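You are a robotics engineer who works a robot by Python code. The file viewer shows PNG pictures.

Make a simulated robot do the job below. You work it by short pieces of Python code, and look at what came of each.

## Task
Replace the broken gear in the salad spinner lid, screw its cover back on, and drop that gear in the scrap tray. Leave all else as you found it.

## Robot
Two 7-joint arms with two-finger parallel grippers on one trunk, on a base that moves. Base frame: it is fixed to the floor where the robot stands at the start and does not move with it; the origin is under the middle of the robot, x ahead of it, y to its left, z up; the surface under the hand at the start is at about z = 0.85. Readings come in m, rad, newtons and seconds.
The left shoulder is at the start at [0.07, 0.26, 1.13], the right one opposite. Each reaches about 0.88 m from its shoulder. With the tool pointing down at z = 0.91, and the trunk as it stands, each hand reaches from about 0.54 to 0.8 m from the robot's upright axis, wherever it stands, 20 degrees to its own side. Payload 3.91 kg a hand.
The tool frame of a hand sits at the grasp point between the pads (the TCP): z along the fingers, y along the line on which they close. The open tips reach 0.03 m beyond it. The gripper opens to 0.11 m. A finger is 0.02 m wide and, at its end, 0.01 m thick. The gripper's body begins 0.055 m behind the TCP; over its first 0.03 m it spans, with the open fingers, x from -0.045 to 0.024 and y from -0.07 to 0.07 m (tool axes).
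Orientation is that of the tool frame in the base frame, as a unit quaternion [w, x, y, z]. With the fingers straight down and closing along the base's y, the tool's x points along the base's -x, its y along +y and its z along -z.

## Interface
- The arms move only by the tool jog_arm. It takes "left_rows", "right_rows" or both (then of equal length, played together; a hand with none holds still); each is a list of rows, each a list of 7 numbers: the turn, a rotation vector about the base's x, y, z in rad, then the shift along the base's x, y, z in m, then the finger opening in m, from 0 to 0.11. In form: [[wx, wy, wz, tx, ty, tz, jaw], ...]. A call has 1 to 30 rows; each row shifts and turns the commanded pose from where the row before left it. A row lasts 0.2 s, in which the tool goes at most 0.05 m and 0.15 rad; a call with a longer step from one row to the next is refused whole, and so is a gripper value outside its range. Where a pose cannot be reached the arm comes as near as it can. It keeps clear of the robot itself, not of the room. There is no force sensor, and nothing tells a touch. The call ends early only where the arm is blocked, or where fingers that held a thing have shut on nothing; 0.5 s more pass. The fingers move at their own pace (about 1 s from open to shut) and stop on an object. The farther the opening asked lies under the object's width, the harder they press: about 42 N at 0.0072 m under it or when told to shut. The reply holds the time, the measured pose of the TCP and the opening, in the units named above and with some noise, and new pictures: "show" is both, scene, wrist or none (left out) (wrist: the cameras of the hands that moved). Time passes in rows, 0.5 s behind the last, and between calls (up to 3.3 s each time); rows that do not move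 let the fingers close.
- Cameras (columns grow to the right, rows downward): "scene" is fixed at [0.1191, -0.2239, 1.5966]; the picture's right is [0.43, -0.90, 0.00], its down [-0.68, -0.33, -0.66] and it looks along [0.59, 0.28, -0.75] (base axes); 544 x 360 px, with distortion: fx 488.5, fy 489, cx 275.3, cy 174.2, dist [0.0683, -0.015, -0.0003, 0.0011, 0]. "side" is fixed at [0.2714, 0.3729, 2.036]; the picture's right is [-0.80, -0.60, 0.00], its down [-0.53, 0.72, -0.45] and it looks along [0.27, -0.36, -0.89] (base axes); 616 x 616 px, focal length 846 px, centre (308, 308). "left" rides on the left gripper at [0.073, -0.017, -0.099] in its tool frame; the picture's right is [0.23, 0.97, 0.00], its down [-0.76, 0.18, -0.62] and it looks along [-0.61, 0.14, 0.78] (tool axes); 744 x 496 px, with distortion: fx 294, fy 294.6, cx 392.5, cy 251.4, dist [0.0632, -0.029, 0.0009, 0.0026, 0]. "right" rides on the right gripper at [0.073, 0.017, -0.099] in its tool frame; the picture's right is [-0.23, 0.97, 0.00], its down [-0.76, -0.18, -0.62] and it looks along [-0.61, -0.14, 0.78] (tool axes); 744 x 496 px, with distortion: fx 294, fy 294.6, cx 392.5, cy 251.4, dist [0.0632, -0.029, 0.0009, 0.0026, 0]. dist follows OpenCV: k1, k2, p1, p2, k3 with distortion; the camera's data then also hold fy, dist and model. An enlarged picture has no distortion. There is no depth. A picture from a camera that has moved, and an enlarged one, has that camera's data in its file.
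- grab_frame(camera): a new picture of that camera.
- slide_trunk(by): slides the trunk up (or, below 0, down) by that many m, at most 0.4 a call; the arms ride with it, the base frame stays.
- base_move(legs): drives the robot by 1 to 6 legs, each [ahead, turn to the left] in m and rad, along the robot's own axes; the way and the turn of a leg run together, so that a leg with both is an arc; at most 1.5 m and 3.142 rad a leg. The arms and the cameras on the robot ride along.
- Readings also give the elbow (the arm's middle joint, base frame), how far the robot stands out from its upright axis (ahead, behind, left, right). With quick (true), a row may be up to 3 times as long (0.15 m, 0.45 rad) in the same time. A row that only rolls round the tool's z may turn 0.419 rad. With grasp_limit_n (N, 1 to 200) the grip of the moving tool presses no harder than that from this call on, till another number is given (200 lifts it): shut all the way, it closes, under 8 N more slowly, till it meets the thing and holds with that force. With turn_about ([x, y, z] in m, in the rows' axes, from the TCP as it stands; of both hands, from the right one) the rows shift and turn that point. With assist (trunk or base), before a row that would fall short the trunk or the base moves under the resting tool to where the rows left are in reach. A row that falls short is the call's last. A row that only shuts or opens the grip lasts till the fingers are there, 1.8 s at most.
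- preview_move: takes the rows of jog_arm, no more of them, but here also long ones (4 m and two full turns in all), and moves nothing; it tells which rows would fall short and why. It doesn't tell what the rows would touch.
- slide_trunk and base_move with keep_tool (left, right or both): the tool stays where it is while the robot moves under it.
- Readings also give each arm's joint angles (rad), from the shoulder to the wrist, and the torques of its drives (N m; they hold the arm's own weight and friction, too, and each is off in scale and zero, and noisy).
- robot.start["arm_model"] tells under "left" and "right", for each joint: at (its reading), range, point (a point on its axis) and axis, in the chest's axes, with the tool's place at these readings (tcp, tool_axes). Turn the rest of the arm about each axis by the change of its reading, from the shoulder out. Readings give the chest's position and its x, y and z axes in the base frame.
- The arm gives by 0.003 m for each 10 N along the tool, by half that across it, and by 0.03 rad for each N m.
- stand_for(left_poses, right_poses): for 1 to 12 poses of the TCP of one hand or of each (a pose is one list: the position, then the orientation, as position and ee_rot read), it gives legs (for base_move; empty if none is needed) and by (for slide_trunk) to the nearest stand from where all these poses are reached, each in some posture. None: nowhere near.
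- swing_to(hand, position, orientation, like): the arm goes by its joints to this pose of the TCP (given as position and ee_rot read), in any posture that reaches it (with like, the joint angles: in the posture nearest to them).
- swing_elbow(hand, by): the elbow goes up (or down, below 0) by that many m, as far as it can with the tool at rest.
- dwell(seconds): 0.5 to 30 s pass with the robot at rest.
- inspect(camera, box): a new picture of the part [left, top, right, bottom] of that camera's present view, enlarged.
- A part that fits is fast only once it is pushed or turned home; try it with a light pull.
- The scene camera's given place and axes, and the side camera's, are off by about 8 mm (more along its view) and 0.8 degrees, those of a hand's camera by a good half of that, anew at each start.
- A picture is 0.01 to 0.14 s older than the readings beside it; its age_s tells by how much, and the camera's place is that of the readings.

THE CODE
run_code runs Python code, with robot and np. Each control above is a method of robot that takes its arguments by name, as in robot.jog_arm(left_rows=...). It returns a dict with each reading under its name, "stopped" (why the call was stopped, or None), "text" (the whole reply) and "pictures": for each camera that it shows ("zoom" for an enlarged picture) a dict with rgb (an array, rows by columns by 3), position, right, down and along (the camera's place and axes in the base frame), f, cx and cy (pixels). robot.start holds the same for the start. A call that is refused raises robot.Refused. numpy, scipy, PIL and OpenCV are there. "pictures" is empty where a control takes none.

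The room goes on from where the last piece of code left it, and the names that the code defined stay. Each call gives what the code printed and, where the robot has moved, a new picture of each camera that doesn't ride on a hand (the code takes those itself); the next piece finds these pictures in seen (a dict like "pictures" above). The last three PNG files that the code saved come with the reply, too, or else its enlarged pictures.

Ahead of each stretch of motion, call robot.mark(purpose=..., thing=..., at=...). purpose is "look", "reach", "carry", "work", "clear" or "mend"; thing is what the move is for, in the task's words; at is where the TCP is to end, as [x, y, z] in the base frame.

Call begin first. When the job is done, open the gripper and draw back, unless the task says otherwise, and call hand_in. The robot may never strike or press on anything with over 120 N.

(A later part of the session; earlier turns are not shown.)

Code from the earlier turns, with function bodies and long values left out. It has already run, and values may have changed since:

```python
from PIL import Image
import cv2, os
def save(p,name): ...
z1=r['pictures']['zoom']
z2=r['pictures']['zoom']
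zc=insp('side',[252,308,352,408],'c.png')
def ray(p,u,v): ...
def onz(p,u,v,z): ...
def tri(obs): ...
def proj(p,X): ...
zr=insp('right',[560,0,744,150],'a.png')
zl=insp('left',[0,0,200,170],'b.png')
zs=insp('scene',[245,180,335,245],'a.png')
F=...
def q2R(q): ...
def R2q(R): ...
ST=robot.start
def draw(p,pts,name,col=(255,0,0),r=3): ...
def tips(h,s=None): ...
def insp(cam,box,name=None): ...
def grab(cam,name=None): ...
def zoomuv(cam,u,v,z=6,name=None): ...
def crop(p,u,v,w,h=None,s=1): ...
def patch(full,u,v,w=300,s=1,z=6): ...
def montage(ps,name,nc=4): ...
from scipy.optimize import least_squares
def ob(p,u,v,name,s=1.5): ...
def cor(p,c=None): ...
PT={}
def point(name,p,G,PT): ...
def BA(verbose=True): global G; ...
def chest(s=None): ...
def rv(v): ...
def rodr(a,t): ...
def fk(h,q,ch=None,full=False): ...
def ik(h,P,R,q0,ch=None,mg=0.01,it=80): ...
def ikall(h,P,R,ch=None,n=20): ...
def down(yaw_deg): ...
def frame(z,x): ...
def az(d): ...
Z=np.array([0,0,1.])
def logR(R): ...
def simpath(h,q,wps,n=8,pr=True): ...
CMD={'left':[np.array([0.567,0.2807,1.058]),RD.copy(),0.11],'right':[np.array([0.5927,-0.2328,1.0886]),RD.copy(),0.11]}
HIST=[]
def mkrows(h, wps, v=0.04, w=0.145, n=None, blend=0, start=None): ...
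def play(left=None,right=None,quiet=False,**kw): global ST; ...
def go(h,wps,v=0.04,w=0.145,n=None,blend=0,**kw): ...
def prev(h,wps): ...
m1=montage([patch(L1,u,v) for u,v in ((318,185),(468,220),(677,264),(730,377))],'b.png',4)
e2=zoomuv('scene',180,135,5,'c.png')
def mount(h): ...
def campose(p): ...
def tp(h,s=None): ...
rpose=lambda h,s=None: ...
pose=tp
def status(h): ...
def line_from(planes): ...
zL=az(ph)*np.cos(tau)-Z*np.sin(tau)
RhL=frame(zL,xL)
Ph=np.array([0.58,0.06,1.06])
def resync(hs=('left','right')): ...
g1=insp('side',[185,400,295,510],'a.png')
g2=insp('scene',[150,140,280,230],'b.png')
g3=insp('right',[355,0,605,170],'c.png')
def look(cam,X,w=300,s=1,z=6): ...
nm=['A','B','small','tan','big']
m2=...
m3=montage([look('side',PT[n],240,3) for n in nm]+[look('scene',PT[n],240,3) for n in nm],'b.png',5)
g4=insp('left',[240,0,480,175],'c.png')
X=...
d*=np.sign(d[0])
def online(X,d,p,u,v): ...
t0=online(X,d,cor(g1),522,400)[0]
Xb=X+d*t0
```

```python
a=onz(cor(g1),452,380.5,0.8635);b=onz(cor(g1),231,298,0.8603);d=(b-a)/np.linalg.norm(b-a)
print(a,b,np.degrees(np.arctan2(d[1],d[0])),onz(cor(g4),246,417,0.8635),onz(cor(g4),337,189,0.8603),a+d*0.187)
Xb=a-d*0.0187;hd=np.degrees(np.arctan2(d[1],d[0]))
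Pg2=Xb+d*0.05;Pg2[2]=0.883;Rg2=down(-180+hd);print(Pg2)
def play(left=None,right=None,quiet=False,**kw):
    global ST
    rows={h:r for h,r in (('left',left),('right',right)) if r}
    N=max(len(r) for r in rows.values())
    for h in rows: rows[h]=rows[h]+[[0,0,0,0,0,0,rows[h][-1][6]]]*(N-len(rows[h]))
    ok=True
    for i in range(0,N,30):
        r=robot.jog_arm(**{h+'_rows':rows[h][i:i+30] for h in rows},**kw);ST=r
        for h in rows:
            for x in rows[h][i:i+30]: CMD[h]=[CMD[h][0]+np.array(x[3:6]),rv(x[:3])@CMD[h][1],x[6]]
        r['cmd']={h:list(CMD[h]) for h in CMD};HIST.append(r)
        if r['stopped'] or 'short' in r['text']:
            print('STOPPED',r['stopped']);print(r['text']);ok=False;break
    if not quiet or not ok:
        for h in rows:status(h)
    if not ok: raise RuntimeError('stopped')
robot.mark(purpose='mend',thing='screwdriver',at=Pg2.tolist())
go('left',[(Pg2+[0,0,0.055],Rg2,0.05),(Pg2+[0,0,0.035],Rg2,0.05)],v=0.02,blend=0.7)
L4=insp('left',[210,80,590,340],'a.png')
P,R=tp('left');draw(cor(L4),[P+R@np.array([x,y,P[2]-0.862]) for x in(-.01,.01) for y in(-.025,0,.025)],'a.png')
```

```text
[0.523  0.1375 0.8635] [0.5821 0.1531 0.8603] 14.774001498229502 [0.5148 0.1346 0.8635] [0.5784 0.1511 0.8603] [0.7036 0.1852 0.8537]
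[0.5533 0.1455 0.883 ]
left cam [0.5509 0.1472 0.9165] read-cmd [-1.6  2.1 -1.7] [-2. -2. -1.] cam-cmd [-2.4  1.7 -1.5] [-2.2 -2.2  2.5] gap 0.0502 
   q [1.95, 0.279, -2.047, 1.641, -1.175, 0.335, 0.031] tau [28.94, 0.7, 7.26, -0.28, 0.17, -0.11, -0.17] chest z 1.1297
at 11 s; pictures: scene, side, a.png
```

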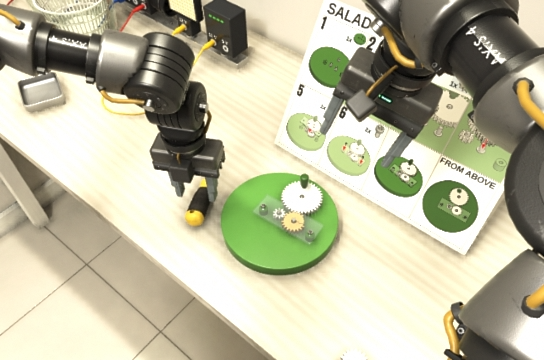

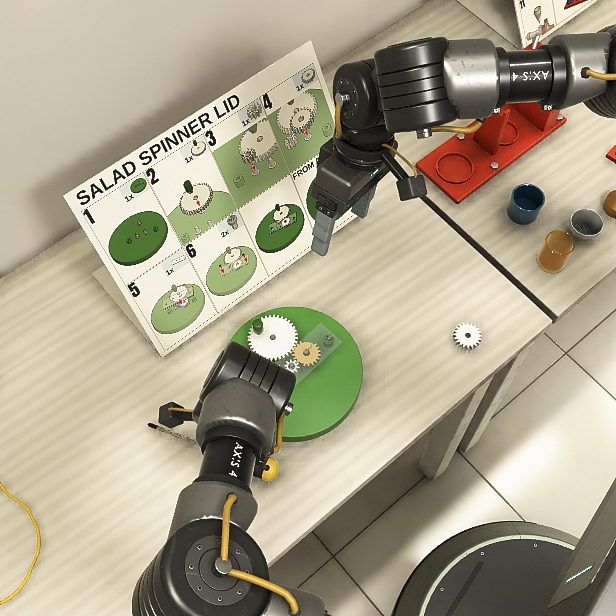

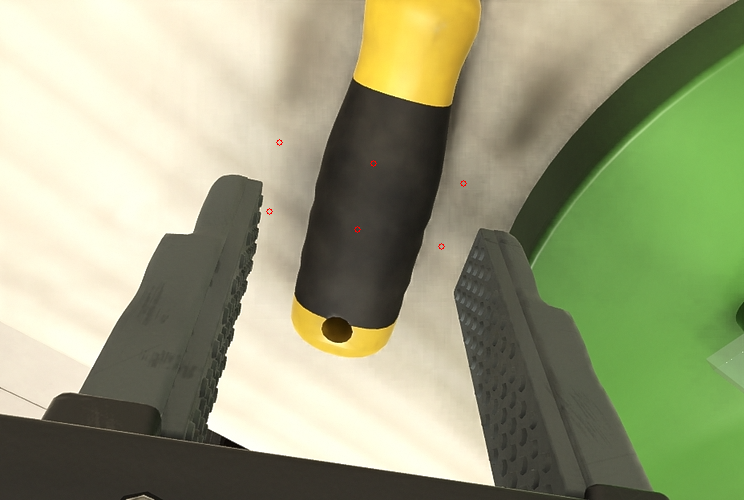

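```python
def sync(h): CMD[h]=[tp(h)[0].copy(),tp(h)[1].copy(),CMD[h][2]]
sync('left')
Pg2=np.array([0.5533,0.145,0.882])
play(left=mkrows('left',[(Pg2,Rg2,0.048)],v=0.015)+[[0]*6+[0.0]])
GRASP1=tp('left')
k1=insp('left',[210,60,590,340],'a.png')
robot.mark(purpose='carry',thing='screwdriver',at=Ph.tolist())
go('left',[(Pg2+[0,0,0.035],Rg2,0)],v=0.012)
k2=insp('left',[210,60,590,340],'b.png')
k3=insp('scene',[135,140,265,230],'c.png')
```

```text
left cam [0.5545 0.1421 0.8819] read-cmd [ 1.4 -1.8  1.5] [7. 5. 3.] cam-cmd [ 1.2 -2.9 -0.1] [4.9 3.9 2.6] gap 0.0323 
   q [1.883, 0.255, -2.066, 1.606, -1.154, 0.29, 0.024] tau [29.88, 0.59, 7.04, -0.29, 0.11, -0.3, -0.12] chest z 1.1297
left cam [0.5554 0.1423 0.918 ] read-cmd [ 2.8 -2.1  1.2] [3. 4. 1.] cam-cmd [ 2.1 -2.7  1. ] [3.7 5.6 1.1] gap 0.0323 
   q [1.955, 0.255, -2.059, 1.609, -1.175, 0.36, 0.023] tau [29.77, 0.21, 7.23, -0.82, -0.1, -0.1, -0.17] chest z 1.1294
at 14 s; pictures: scene, side, a.png, b.png, c.png
```

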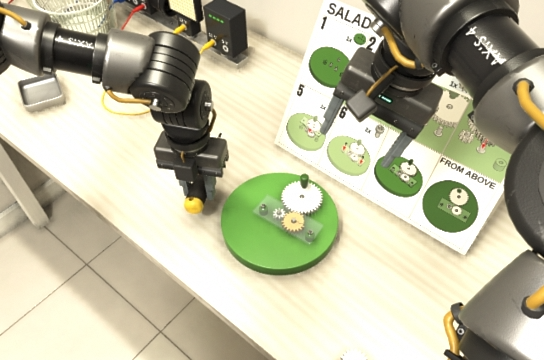

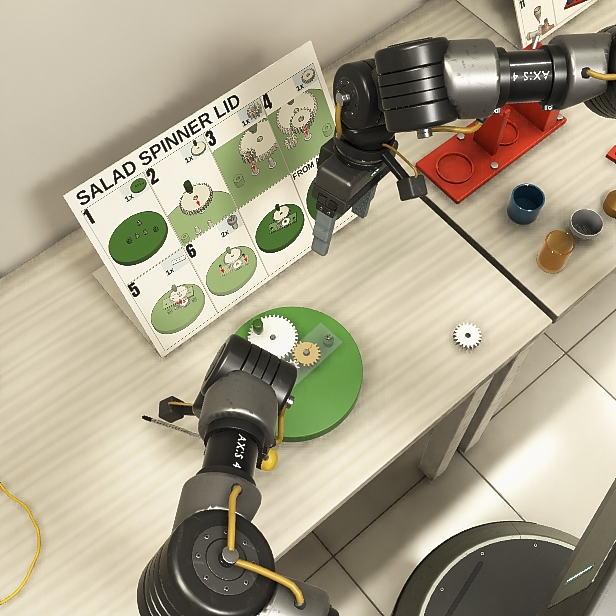

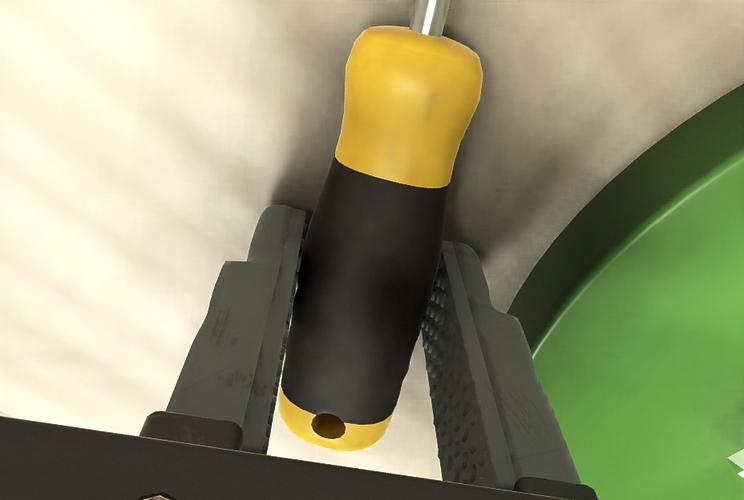

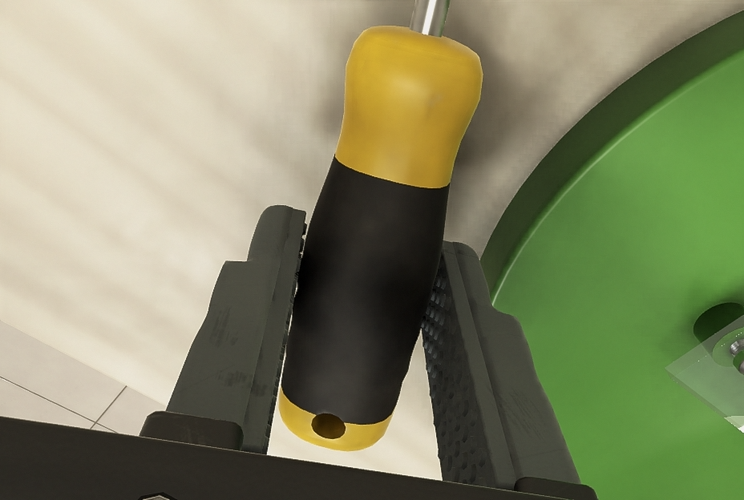

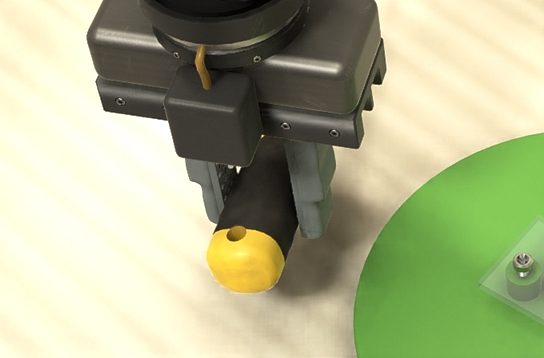

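```python
CMD['left'][0]=CMD['left'][0]+[0.0015,-0.0017,0];CMD['left'][1]=rv([0.002,0.002,0])@CMD['left'][1]
Ph=np.array([0.58,0.04,1.07])
dL=np.array([np.cos(np.radians(3)),0,np.sin(np.radians(3))]);oL=np.array([0,0,0.020])
dW=RhL@dL;RhR=frame(dW,[-1,0,0])
rl=mkrows('left',[(CMD['left'][0]+[0,0,0.05],None,0,0.025),(Ph,RhL,0)],blend=1.5,w=0.13)
rr=mkrows('right',[(Ph+RhL@oL-0.105*dW,RhR,0.052)],n=len(rl)-3)
play(left=rl,right=rr)
k4=insp('left',[210,60,590,340],'a.png');R5=insp('right',[210,100,590,360],'b.png')
```

```text
left cam [0.5797 0.0399 1.0703] read-cmd [ 0.5 -0.4  0.6] [-3.  3.  2.] cam-cmd [-0.3 -0.1  0.3] [-3.5 -0.4  2.7] gap 0.0323 
   q [1.576, 0.559, -1.278, 1.592, -0.88, 0.466, 1.295] tau [30.02, 0.65, 9.96, 2.5, 2.85, 0.1, -0.2] chest z 1.1299
right cam [ 0.5785 -0.0251  1.1539] read-cmd [-1.7 -1.2 -1. ] [-3.  0. -2.] cam-cmd [-1.5 -0.1  0.3] [-1.7 -0.2 -1.7] gap 0.0525 
   q [2.176, 0.202, -1.796, 1.267, -1.134, 0.787, 2.894] tau [14.5, 1.91, 8.83, -4.27, 1.05, -0.02, -0.01] chest z 1.1299
at 17 s; pictures: scene, side, a.png, b.png
```

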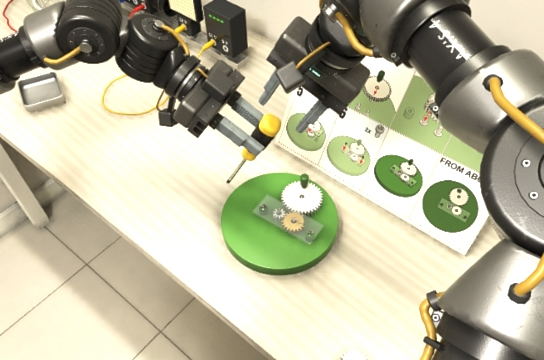

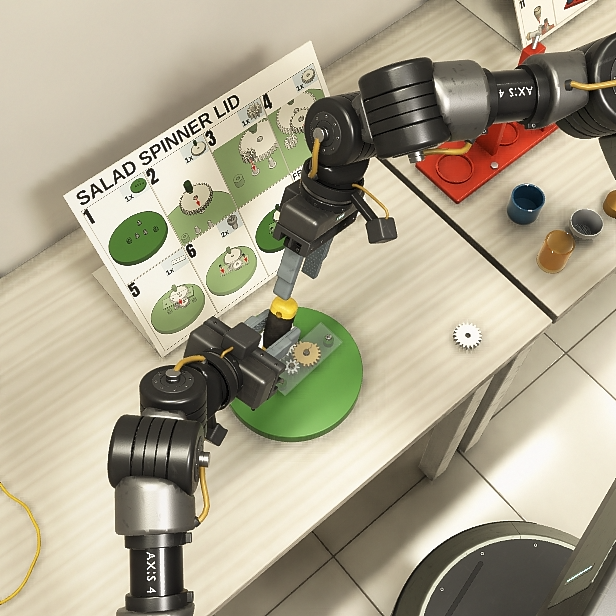

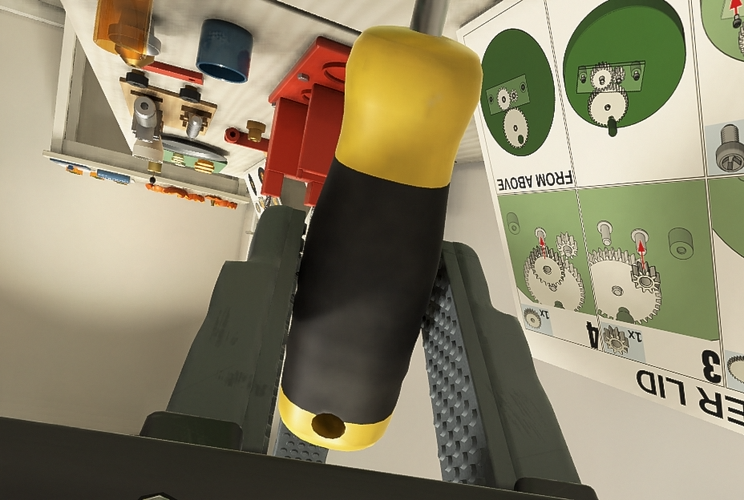

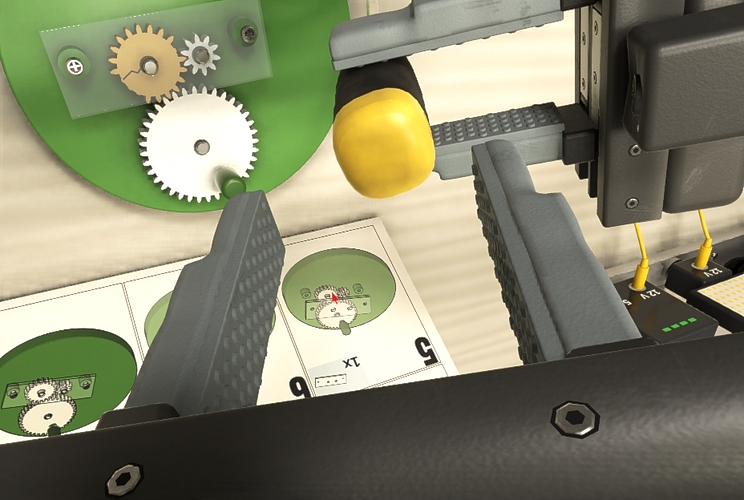

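```python
PL,RL=tp('left');PR,RR=tp('right')
ax=[PL+RL@(oL+dL*s) for s in (-0.051,-0.03,0,0.03,0.05,0.1,0.153)]
s1=insp('scene',[180,90,340,196]);draw(cor(s1),ax+tips('right'),'a.png')
r1=insp('right',[310,100,520,240]);draw(cor(r1),ax+tips('left'),'b.png')
s2=insp('side',[230,265,335,370]);draw(cor(s2),ax+tips('right'),'c.png')
for s in (0.018,0.011):prev('right',[(PL+RL@(oL-dL*s),RhR)])
```

```text
every row is in reach
every row is in reach
at 17 s; pictures: scene, side, a.png, b.png, c.png
```

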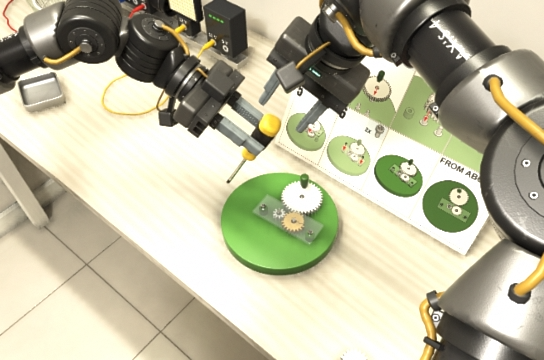

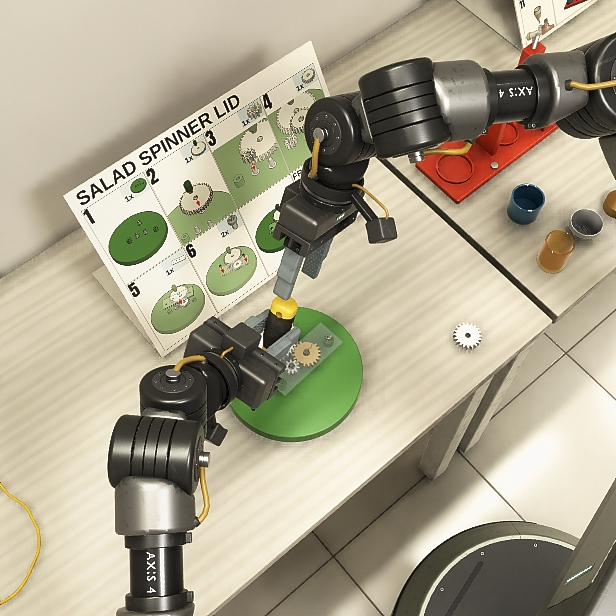

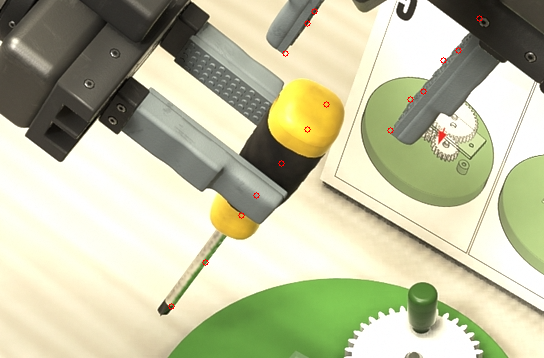

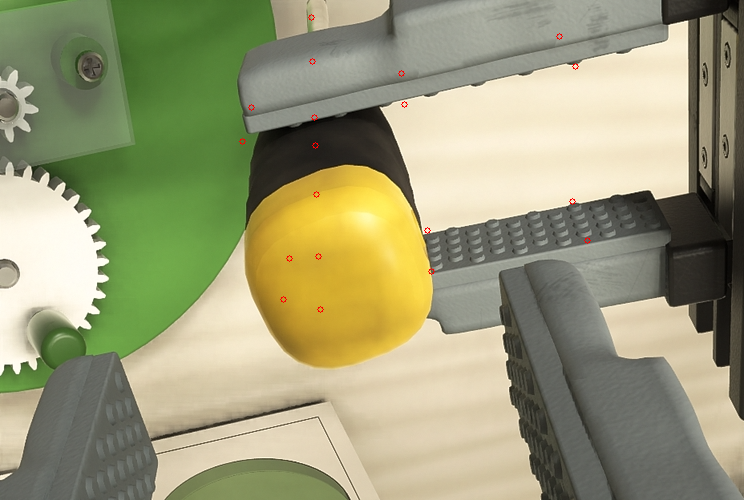

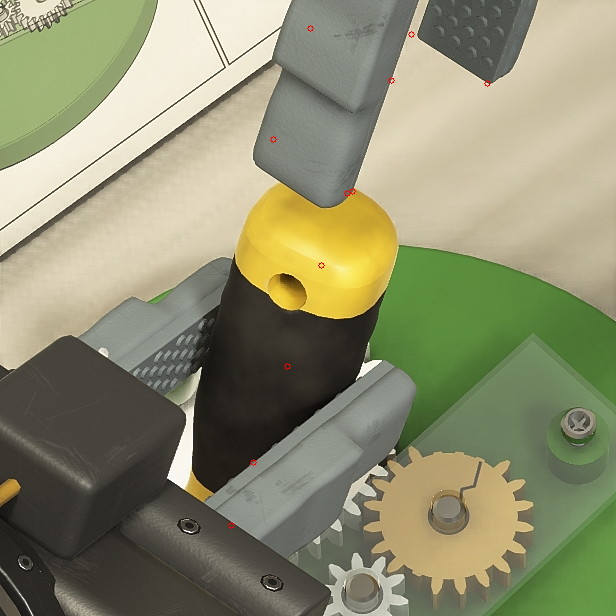

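```python
def point(name,p,G,PT):
    if isinstance(name,tuple):
        P,R=pose(name[1],p['st'])
        if name[0]=='fin': return P+R@np.array([name[2]*G[0],name[3]*(p['st'][name[1]+'_finger_gap']/2+G[1]),G[2]])
        if name[0]=='bs': return P+R@np.array([G[3],[-G[5],-G[4],G[4],G[5]][name[2]],G[6]])
        if name[0]=='bn': return P+R@np.array([-G[3],[-G[5],-G[4],G[4],G[5]][name[2]],G[6]])
        if name[0]=='tool': return P+R@PT[name]
    return PT[name]
for p,u,v,i in [(R5,635,150,2),(R5,632,203,3),(s2,189,526,1),(s2,272,582,0),(s1,113,57,1),(s1,89,84,0),(k3,286,126,2),(k3,335,132,3),(k3,121,101,0),(e2,250,133,2),(e2,299,154,3),(e2,88,63,0)]:ob(p,u,v,('bn','left',i))
ob(k4,328,426,('tool','left','hole'));ob(s2,287,291,('tool','left','hole'),2);ob(k3,236,233,('tool','left','hole'))
ob(R5,75,67,'B',1);ob(r1,91,67,'A');ob(R5,202,147,'big',1)
BA()
r2=look('right',ax[-1],400,2);draw(cor(r2),ax,'a.png')
s3=look('scene',ax[-1],400,4);draw(cor(s3),ax,'b.png')
```

```text
left [-0.0016 -0.0063  0.0016 -0.0004 -0.0005  0.0085] [0.0013 0.0008 0.0007 0.0001 0.0002 0.0003]
right [ 0.0057 -0.0059 -0.0045 -0.0024  0.0025 -0.0024] [0.0011 0.0009 0.0007 0.0001 0.0002 0.0004]
scene [-0.0211 -0.0175  0.0055  0.0088 -0.0027  0.0131] [0.0016 0.0021 0.0011 0.0017 0.0012 0.001 ]
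side [-0.0035  0.0021  0.0042 -0.0037 -0.0041  0.0075] [0.0014 0.0013 0.0012 0.0015 0.0015 0.0014]
G [ 0.0098  0.0008  0.0301  0.0234  0.025   0.0456 -0.0642]
A [0.5782 0.0269 0.8915] [0.0002 0.0002 0.0004]
B [ 0.5632 -0.0696  0.8913] [0.0002 0.0002 0.0005]
small [ 0.5817 -0.0029  0.8865] [0.0002 0.0002 0.0004]
tan [ 0.5771 -0.0329  0.8864] [0.0002 0.0002 0.0004]
big [ 0.6327 -0.0239  0.8831] [0.0002 0.0003 0.0004]
tip [0.729  0.2053 0.8521] [0.0022 0.0011 0.0027]
hole [0.54   0.2231 0.8798] [0.0006 0.0005 0.001 ]
spare [ 0.4023 -0.2115  0.8573] [0.0005 0.0007 0.0009]
hole2 [0.519  0.1393 0.8799] [0.0004 0.0004 0.0007]
tip2 [0.7023 0.184  0.8535] [0.0023 0.0027 0.0035]
('tool', 'left', 'hole') [-0.0337 -0.002   0.0015] [0.0004 0.0003 0.0005]
rms 0.6401540749938689
  big left A [-8.2583  1.4846]
at 17 s; pictures: a.png, b.png
```

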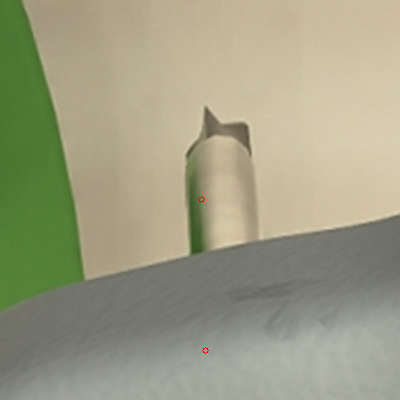

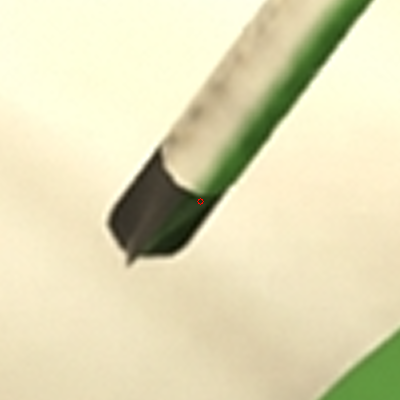

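```python
T1,e=tri([(cor(r2),221,165),(cor(s3),189,173)]);print(RL.T@(T1-PL),e)
T2,e=tri([(cor(r1),335,222),(cor(s2),309,276),(cor(k4),335,402),(cor(s1),301,130)]);print(RL.T@(T2-PL),e)
def toolview(p,h):
    p=cor(p);P,R=tp(h,p['st']);q=dict(p);q['position']=R.T@(p['position']-P)
    for k in('right','down','along'):q[k]=R.T@p[k]
    return q
def onplane(p,u,v,n,c):
    o,d=ray(p,u,v);return o+d*(c-o@n)/(d@n)
q=toolview(k4,'left')
for uv,z in (((335,402),0.017),((392,172),0.0195),((428,28),0.021)):print(onz(q,*uv,z))
q=toolview(r1,'left')
for uv in ((335,222),(246,240),(430,240),(316.5,15)):print(onplane(q,*uv,np.array([0,1,0]),0))
```

```text
[ 0.1436 -0.0042  0.0251] [0.0004, 0.0004]
[-0.0321 -0.0025  0.0137] [0.0033, 0.0022, 0.0039, 0.0033]
[-0.0401  0.0005  0.017 ]
[ 0.0278 -0.0007  0.0195]
[ 0.0549 -0.001   0.021 ]
[-0.0168  0.      0.0158]
[-0.0166  0.      0.033 ]
[-0.0333  0.     -0.0012]
[0.1522 0.     0.0262]
at 17 s; pictures: none, as the robot has not moved
```

```python
dL=np.array([1,-0.022,0.055]);dL/=np.linalg.norm(dL);oL=np.array([0,0,0.0173])
dW=RL@dL;RhR=frame(dW,[-1,0,0]);PhR=PL+RL@(oL-dL*0.014)
robot.mark(purpose='reach',thing='screwdriver',at=PhR.tolist())
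off=np.array([0.001,0,0])
go('right',[(PhR-0.06*dW+off,RhR,0.052),(PhR+off,RhR,0.048)],v=0.02)
PR,RR=tp('right');PL,RL=tp('left');print(RR.T@(PL+RL@(oL-dL*0.014)-PR),RR.T@RL@dL)
r1=insp('right',[270,100,570,320],'a.png');s1=insp('scene',[180,70,340,176],'b.png');k5=insp('left',[210,60,590,340],'c.png')
```

```text
right cam [0.5798 0.0165 1.0725] read-cmd [-0.5 -1.6 -1.3] [1. 4. 2.] cam-cmd [-1.3 -2.1 -1.7] [-2.   3.   1.8] gap 0.0489 
   q [2.0, 0.141, -1.719, 1.285, -1.126, 0.616, 2.916] tau [15.75, 1.83, 10.46, -2.82, 1.05, -0.07, -0.03] chest z 1.1296
[ 0.0007  0.0031 -0.0008] [-0.0056  0.0028  1.    ]
at 19 s; pictures: scene, side, a.png, b.png, c.png
```

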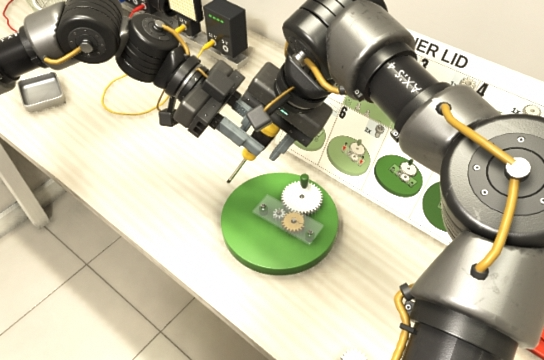

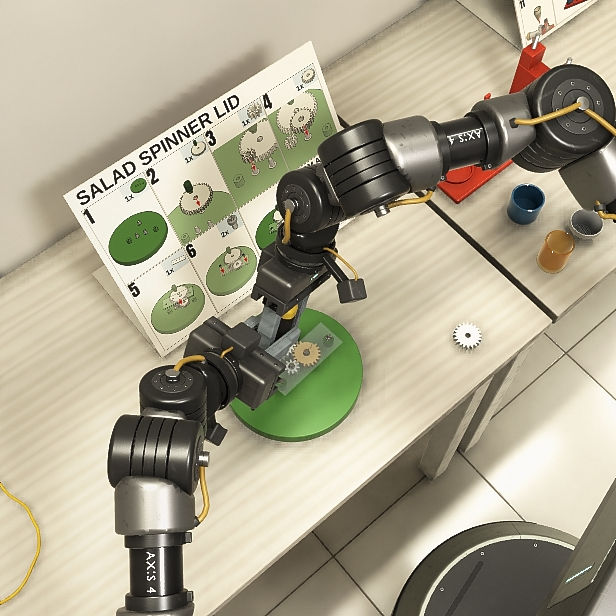

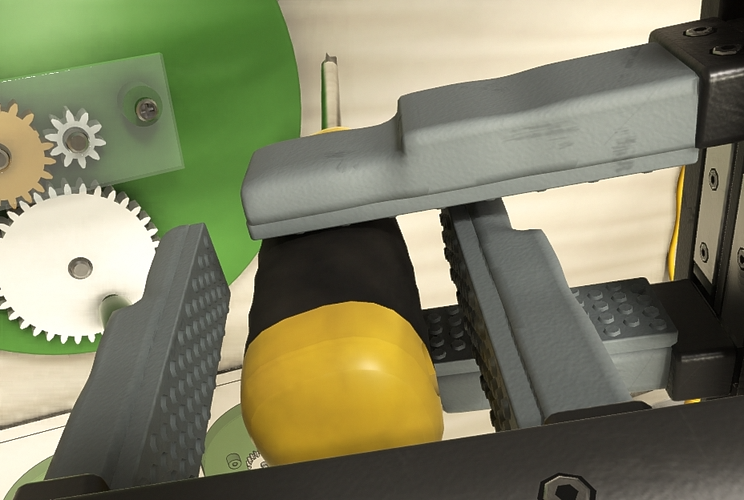

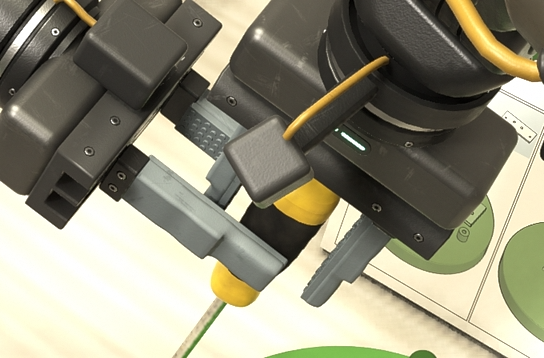

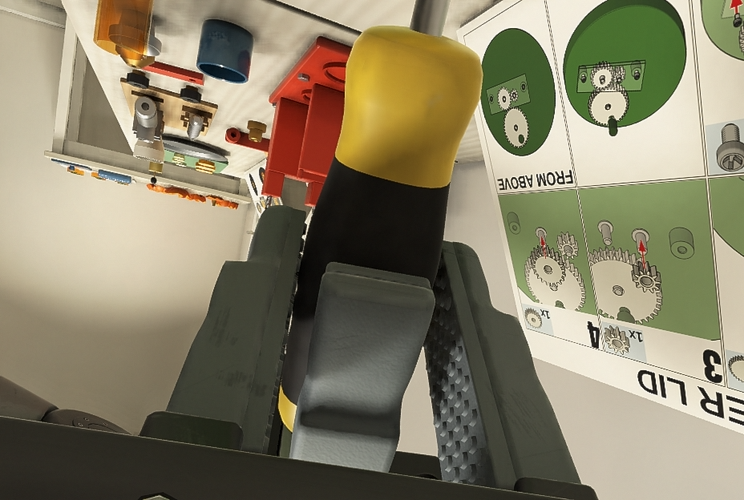

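```python
sh=RR@np.array([0.0005,0.0026,0])
play(right=[[0,0,0,*map(float,sh),0.042],[0]*6+[0.0]])
r1=insp('right',[270,100,570,320],'a.png')
HO={'L':tp('left'),'R':tp('right'),'cmdL':list(CMD['left']),'cmdR':list(CMD['right'])}
if 0.028<ST['right_finger_gap']<0.036:
    robot.mark(purpose='clear',thing='screwdriver',at=(Ph-0.075*zL).tolist())
    play(left=[[0]*6+[0.055]]+mkrows('left',[(Ph-0.06*zL,None,0.07)],v=0.025,start=[CMD['left'][0],CMD['left'][1],0.055]))
    status('right')
    r2=insp('right',[270,100,570,320],'b.png');s1=insp('scene',[170,80,350,200],'c.png')
```

```text
right cam [0.5784 0.0187 1.0736] read-cmd [-1.5 -2.  -1.3] [-1.  4.  2.] cam-cmd [-2.2 -2.3 -1.9] [-1.4  2.6  0.5] gap 0.0287 
   q [2.0, 0.138, -1.716, 1.283, -1.127, 0.614, 2.918] tau [16.22, 2.39, 10.87, -3.1, 0.99, 0.17, -0.01] chest z 1.1296
left cam [0.5813 0.0911 1.1024] read-cmd [ 1.2 -0.2  2.8] [-5.  1.  1.] cam-cmd [ 1.3 -0.9  2.4] [-6.2  0.5 -0.3] gap 0.0694 
   q [1.634, 0.648, -1.255, 1.578, -0.946, 0.576, 1.267] tau [29.26, -0.56, 8.59, 1.92, 2.31, 0.28, -0.14] chest z 1.1296
right cam [0.5786 0.018  1.0744] read-cmd [-0.9 -1.9 -0.8] [-1.  3.  4.] cam-cmd [-2.  -2.9 -1. ] [-2.1  1.2  2.3] gap 0.0287 
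   q [2.0, 0.14, -1.716, 1.285, -1.127, 0.614, 2.92] tau [16.18, 0.82, 10.37, -3.65, 1.06, -0.02, 0.03] chest z 1.1296
at 22 s; pictures: scene, side, a.png, b.png, c.png
```

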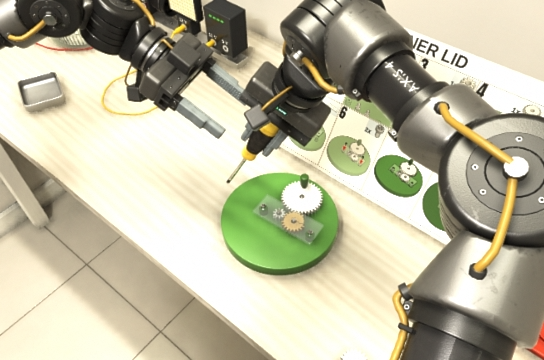

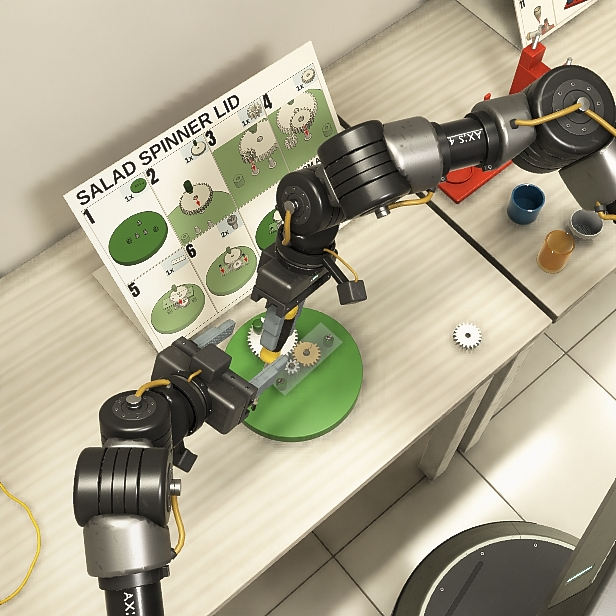

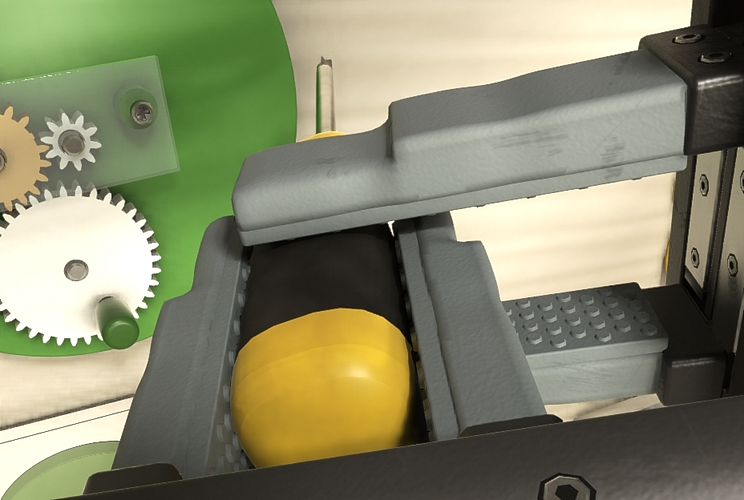

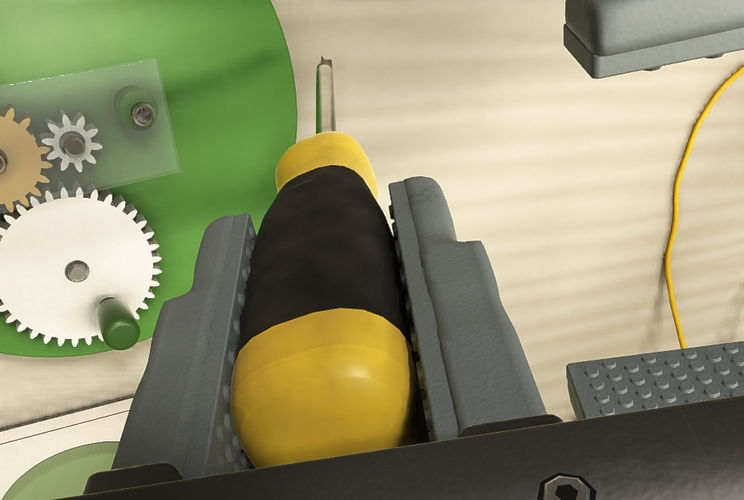

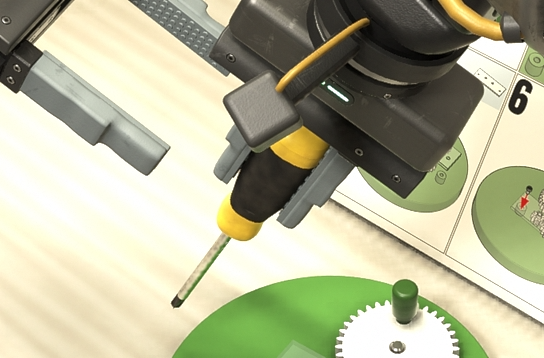

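```python
PR,RR=tp('right');T=PR+RR@np.array([0.001,0,0.165])
mm=montage([look('right',T,400,3),look('scene',T,400,4),look('left',T,400,1)],'a.png',3)
def ortho(p,C,half,px=400,yaw=0,R=None):
    # view of plane z=C[2] from above: image up = +x, left = +y
    q=cor(p);g=(np.arange(px)-px/2)*(2*half/px);U,V=np.meshgrid(g,g)
    R=rv([0,0,yaw]) if R is None else R
    X=np.array(C)+(-V)[...,None]*R[:,0]+(-U)[...,None]*R[:,1]-q['position']
    z=X@q['along'];mx=q['f']*(X@q['right'])/z+q['cx'];my=q['f']*(X@q['down'])/z+q['cy']
    return cv2.remap(np.ascontiguousarray(p['rgb']),mx.astype(np.float32),my.astype(np.float32),cv2.INTER_CUBIC)
ims=[ortho(m2[0],PT['A'],0.006,300),ortho(m3[0],PT['A'],0.006,300),ortho(m2[1],PT['B'],0.006,300),ortho(m3[1],PT['B'],0.006,300)]
Image.fromarray(np.hstack(ims)).save('b.png')
```

```text
at 22 s; pictures: a.png, b.png
```

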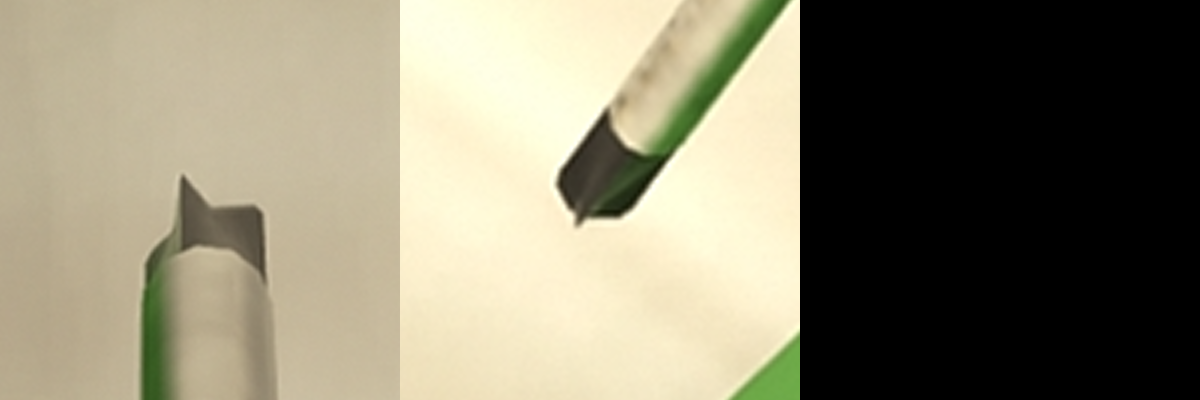

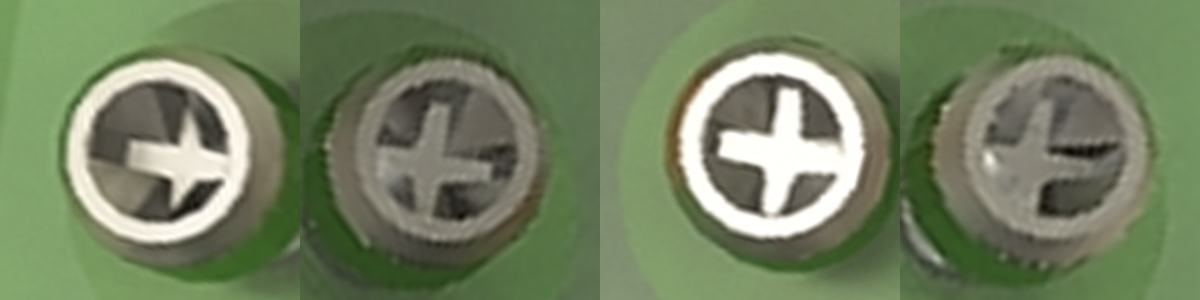

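```python
def ctri(obs): return tri([(cor(p),u,v) for p,u,v in obs])
for k in ('c1','c2','c3','c4'):print(k,ctri(F[k]))
print('crack kink',ctri([(zc,361,245),(zs,320,237),(zr,256,138)]),ctri([(zc,369,220),(zs,345,239),(zr,222,158)]))
print('post A top',ctri([(zc,181,461),(zs,126,158),(zr,556,68),(zl,321,205),(m1[2],696,97)]))
print('knob top',ctri([(z1,173,121),(z2,345,50),(zr,349,451),(zl,193,452),(g3,284,462)]))
# rim circle fit
pts=[(z1,[(298,63),(298,531),(120,461),(480,462),(42,292),(551,295)]),(zl,[(490,5),(570,130),(612,250),(626,350),(600,440)]),(g4,[(425,445),(470,375),(540,305),(640,240),(730,205)]),(g1,[(260,40),(340,125),(440,180),(560,205)]),(z2,[(112,245),(200,305),(300,313),(400,272)])]
f=lambda x:[np.linalg.norm(onz(cor(p),u,v,x[0])[:2]-PT['small'][:2])-x[1] for p,l in pts for u,v in l]
s=least_squares(f,[0.87,0.104]);print(s.x,np.round(s.fun*1e3,1))
T1,e=ctri([(mm[0],207,302),(mm[1],639,130)]);print('bit base',RR.T@(T1-PR),e)
T1,e=ctri([(mm[0],183,175),(mm[1],576,227)]);print('blade corner',RR.T@(T1-PR),e)
T1,e=ctri([(mm[0],205,218),(mm[1],589,204)]);print('end',RR.T@(T1-PR),e)
```

```text
c1 (array([0.6063, 0.0337, 0.8874]), [0.0005, 0.0013, 0.001, 0.0004])
c2 (array([0.5615, 0.0403, 0.8859]), [0.0003, 0.0002, 0.0001])
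c3 (array([ 0.5436, -0.0785,  0.8855]), [0.0007, 0.0007])
c4 (array([ 0.5881, -0.0845,  0.8874]), [0.0001, 0.0004, 0.0004])
crack kink (array([ 0.5765, -0.0427,  0.8824]), [0.0001, 0.0004, 0.0004]) (array([ 0.5793, -0.0498,  0.8814]), [0.0003, 0.0004, 0.0003])
post A top (array([0.5782, 0.0266, 0.882 ]), [0.0006, 0.0006, 0.0003, 0.0002, 0.0007])
knob top (array([ 0.6543, -0.0182,  0.9107]), [0.0004, 0.0005, 0.0004, 0.0008, 0.0007])
[0.8698 0.1037] [-1.3 -0.1 -1.6  1.5  0.2  0.3  0.3  1.2 -0.1  0.6  0.5  1.1  0.7  0.9  1.   0.2  1.6  1.6  1.1  0.4  1.1 -4.2 -5.4 -1.6]
bit base [-0.0018  0.0002  0.1587] [0.0005, 0.0005]
blade corner [ 0.0011 -0.0003  0.1698] [0.0005, 0.0005]
end [-0.0011  0.0001  0.1698] [0.0003, 0.0003]
at 22 s; pictures: none, as the robot has not moved
```

```python
TIP=np.array([-0.0015,0,0.1698]);BETA=-11.0
CEN=PT['small'].copy();A0=PT['A'].copy();B0=PT['B'].copy()
t=np.radians(40);zS=az(-78)*np.cos(t)-Z*np.sin(t);RS=frame(zS,-Z)
corner=np.array([CEN[0],CEN[1],0.870])+0.08*az(102)
PS=corner-RS@np.array([0.01,0,0.03]);print(PS)
def tipat(X,yaw):
    R=down(yaw);return np.array(X)-R@TIP,R
yaw=70.2
prev('left',[(PS+[0,0,0.03],RS),(PS,RS)]);prev('right',[tipat(A0+[0,0,0.02],yaw),tipat(A0,yaw),tipat(A0,yaw+120),tipat(A0,yaw+240)])
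robot.mark(purpose='carry',thing='screwdriver to the left cover screw',at=tipat(A0,yaw)[0].tolist())
rr=mkrows('right',[(*tipat(A0+[0.001,0.001,0.022],yaw),0),(*tipat(A0+[0.001,0.001,0.007],yaw),0,0.006)],blend=1)
rl=[[0]*6+[0.07]]*4+mkrows('left',[(PS+[0,0.003,0.03],RS,0.07),(PS+[0,0,0.005],RS,0.07,0.01)],blend=0.7)
play(left=rl,right=rr);print(ST['text'])
def tipw():
    P,R=tp('right');return P+R@TIP
L6=grab('left','b.png')
C=(tipw()+A0)/2
mm=montage([look('right',C,500,3),look('left',C,500,2),look('side',C,500,4),look('scene',C,500,4)],'a.png',2)
print(tipw()-A0)
```

```text
[0.5617 0.0916 0.8969]
every row is in reach
every row is in reach
left cam [0.5604 0.0902 0.9018] read-cmd [-0.4 -2.   0.3] [ 4.  2. -4.] cam-cmd [-1.3 -1.4 -0.2] [ 1.7  2.1 -1.7] gap 0.0694 
   q [1.34, 0.686, -1.381, 1.784, -0.817, 0.101, 1.267] tau [28.01, 2.05, 9.66, 3.32, 2.14, 0.27, -0.1] chest z 1.1295
right cam [0.576  0.0254 1.0677] read-cmd [-2.7 -1.6 -1. ] [-0. -0.  0.] cam-cmd [-2.7 -1.1 -0.7] [ 0.7 -2.9 -0. ] gap 0.0287 
   q [2.264, -0.269, -2.306, 1.101, -1.0, 0.993, 1.756] tau [14.31, 10.4, 3.55, -7.16, 0.0, -0.15, 0.03] chest z 1.1295
time: 24.8
left_position: [0.5613, 0.0896, 0.9022]
left_ee_rot: [0.326, 0.572, 0.704, -0.266]
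left_finger_gap: 0.0694
left_joint angles: [1.34, 0.686, -1.381, 1.784, -0.817, 0.101, 1.267]
left_joint torques: [28.01, 2.05, 9.66, 3.32, 2.14, 0.27, -0.1]
left_elbow: [0.3763, 0.4758, 1.0625]
right_position: [0.576, 0.0249, 1.0673]
right_ee_rot: [0.0, -0.575, 0.818, 0.0]
right_finger_gap: 0.0287
right_joint angles: [2.264, -0.269, -2.306, 1.101, -1.0, 0.993, 1.756]
right_joint torques: [14.31, 10.4, 3.55, -7.16, 0.0, -0.15, 0.03]
right_elbow: [0.361, -0.1371, 1.3414]
left joints allow a turn about the tool's z of: [4.538, -1.745]
right joints allow a turn about the tool's z of: [1.571, -1.047]
trunk travel left (down, up): [-0.639, 0.301]
robot x, y, heading: [0.0, 0.0, 0.004]
stands out: [0.637, 0.284, 0.55, 0.33]
chest position: [0.0, 0.0001, 1.1295]
chest axes: [[1.0, 0.0, -0.0002], [0.0, 1.0, 0.0], [0.0002, 0.0, 1.0]]
[-0.0012  0.      0.0063]
at 25 s; pictures: scene, side, b.png, a.png
```

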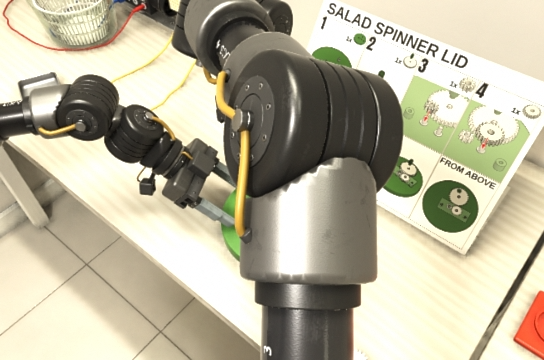

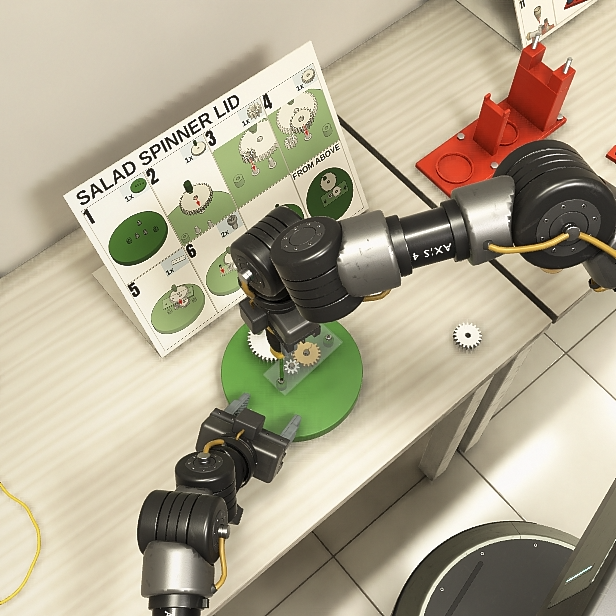

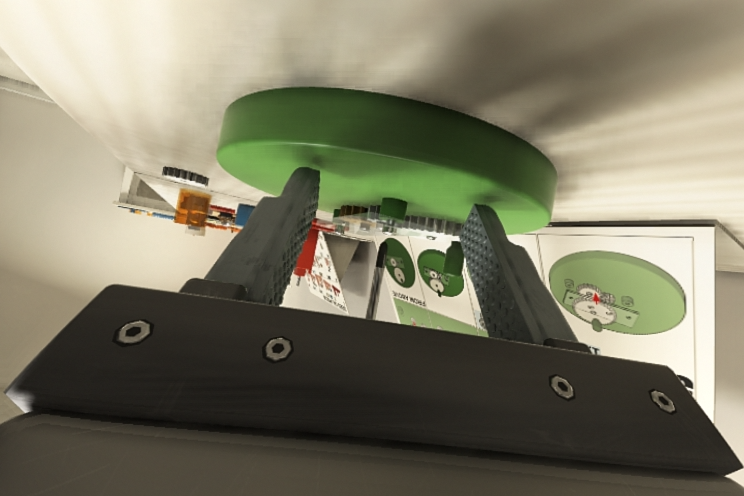

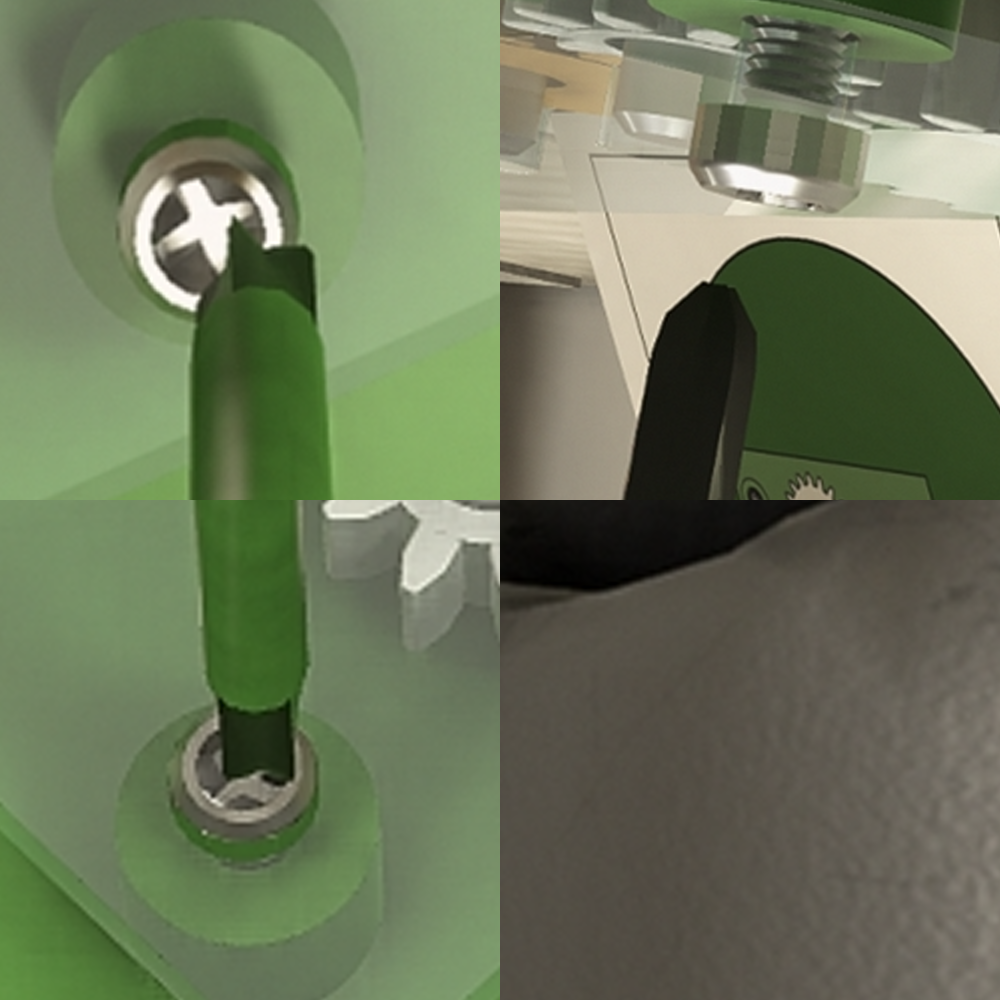

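```python
S_,e=ctri([(mm[0],208,239),(mm[1],772,203),(mm[2],243,773)]);print('screw',S_,e)
Tb,e=ctri([(mm[0],256,268),(mm[1],711,323),(mm[2],258,762)]);PR,RR=tp('right');print('shoulder',Tb,e,RR.T@(Tb-PR),Tb-S_)
Te=onplane(cor(mm[1]),721,285,az(-75),Tb@az(-75));print('end',Te,RR.T@(Te-PR))
a=onz(cor(mm[0]),233,219,Tb[2]);b=onz(cor(mm[0]),313,249,Tb[2]);print(a-Tb,b-Tb,np.degrees(np.arctan2(*(a-b)[[1,0]]))%90-45)
for tot in (1.0,2.0,3.0,4.1):
    print(robot.preview_move(right_rows=[[0,0,tot/10,0,0,0,0]]*10)['text'])
print(robot.preview_move(right_rows=[[0,0,0,0,0,-0.01,0]]+[[0,0,0.41,0,0,0,0]]*10)['text'])
```

```text
screw [0.5786 0.0266 0.8917] [0.0011, 0.0005, 0.0011]
shoulder [0.5764 0.0275 0.8984] [0.0011, 0.0005, 0.001] [-0.0018  0.0008  0.1693] [-0.0022  0.0009  0.0067]
end [0.5762 0.0274 0.8968] [-0.0017  0.0009  0.1709]
[ 0.0006 -0.0032  0.    ] [-0.002   0.0001  0.    ] -7.493142388681832
every row is in reach
every row is in reach
every row is in reach
every row is in reach
every row is in reach
at 25 s; pictures: scene, side
```

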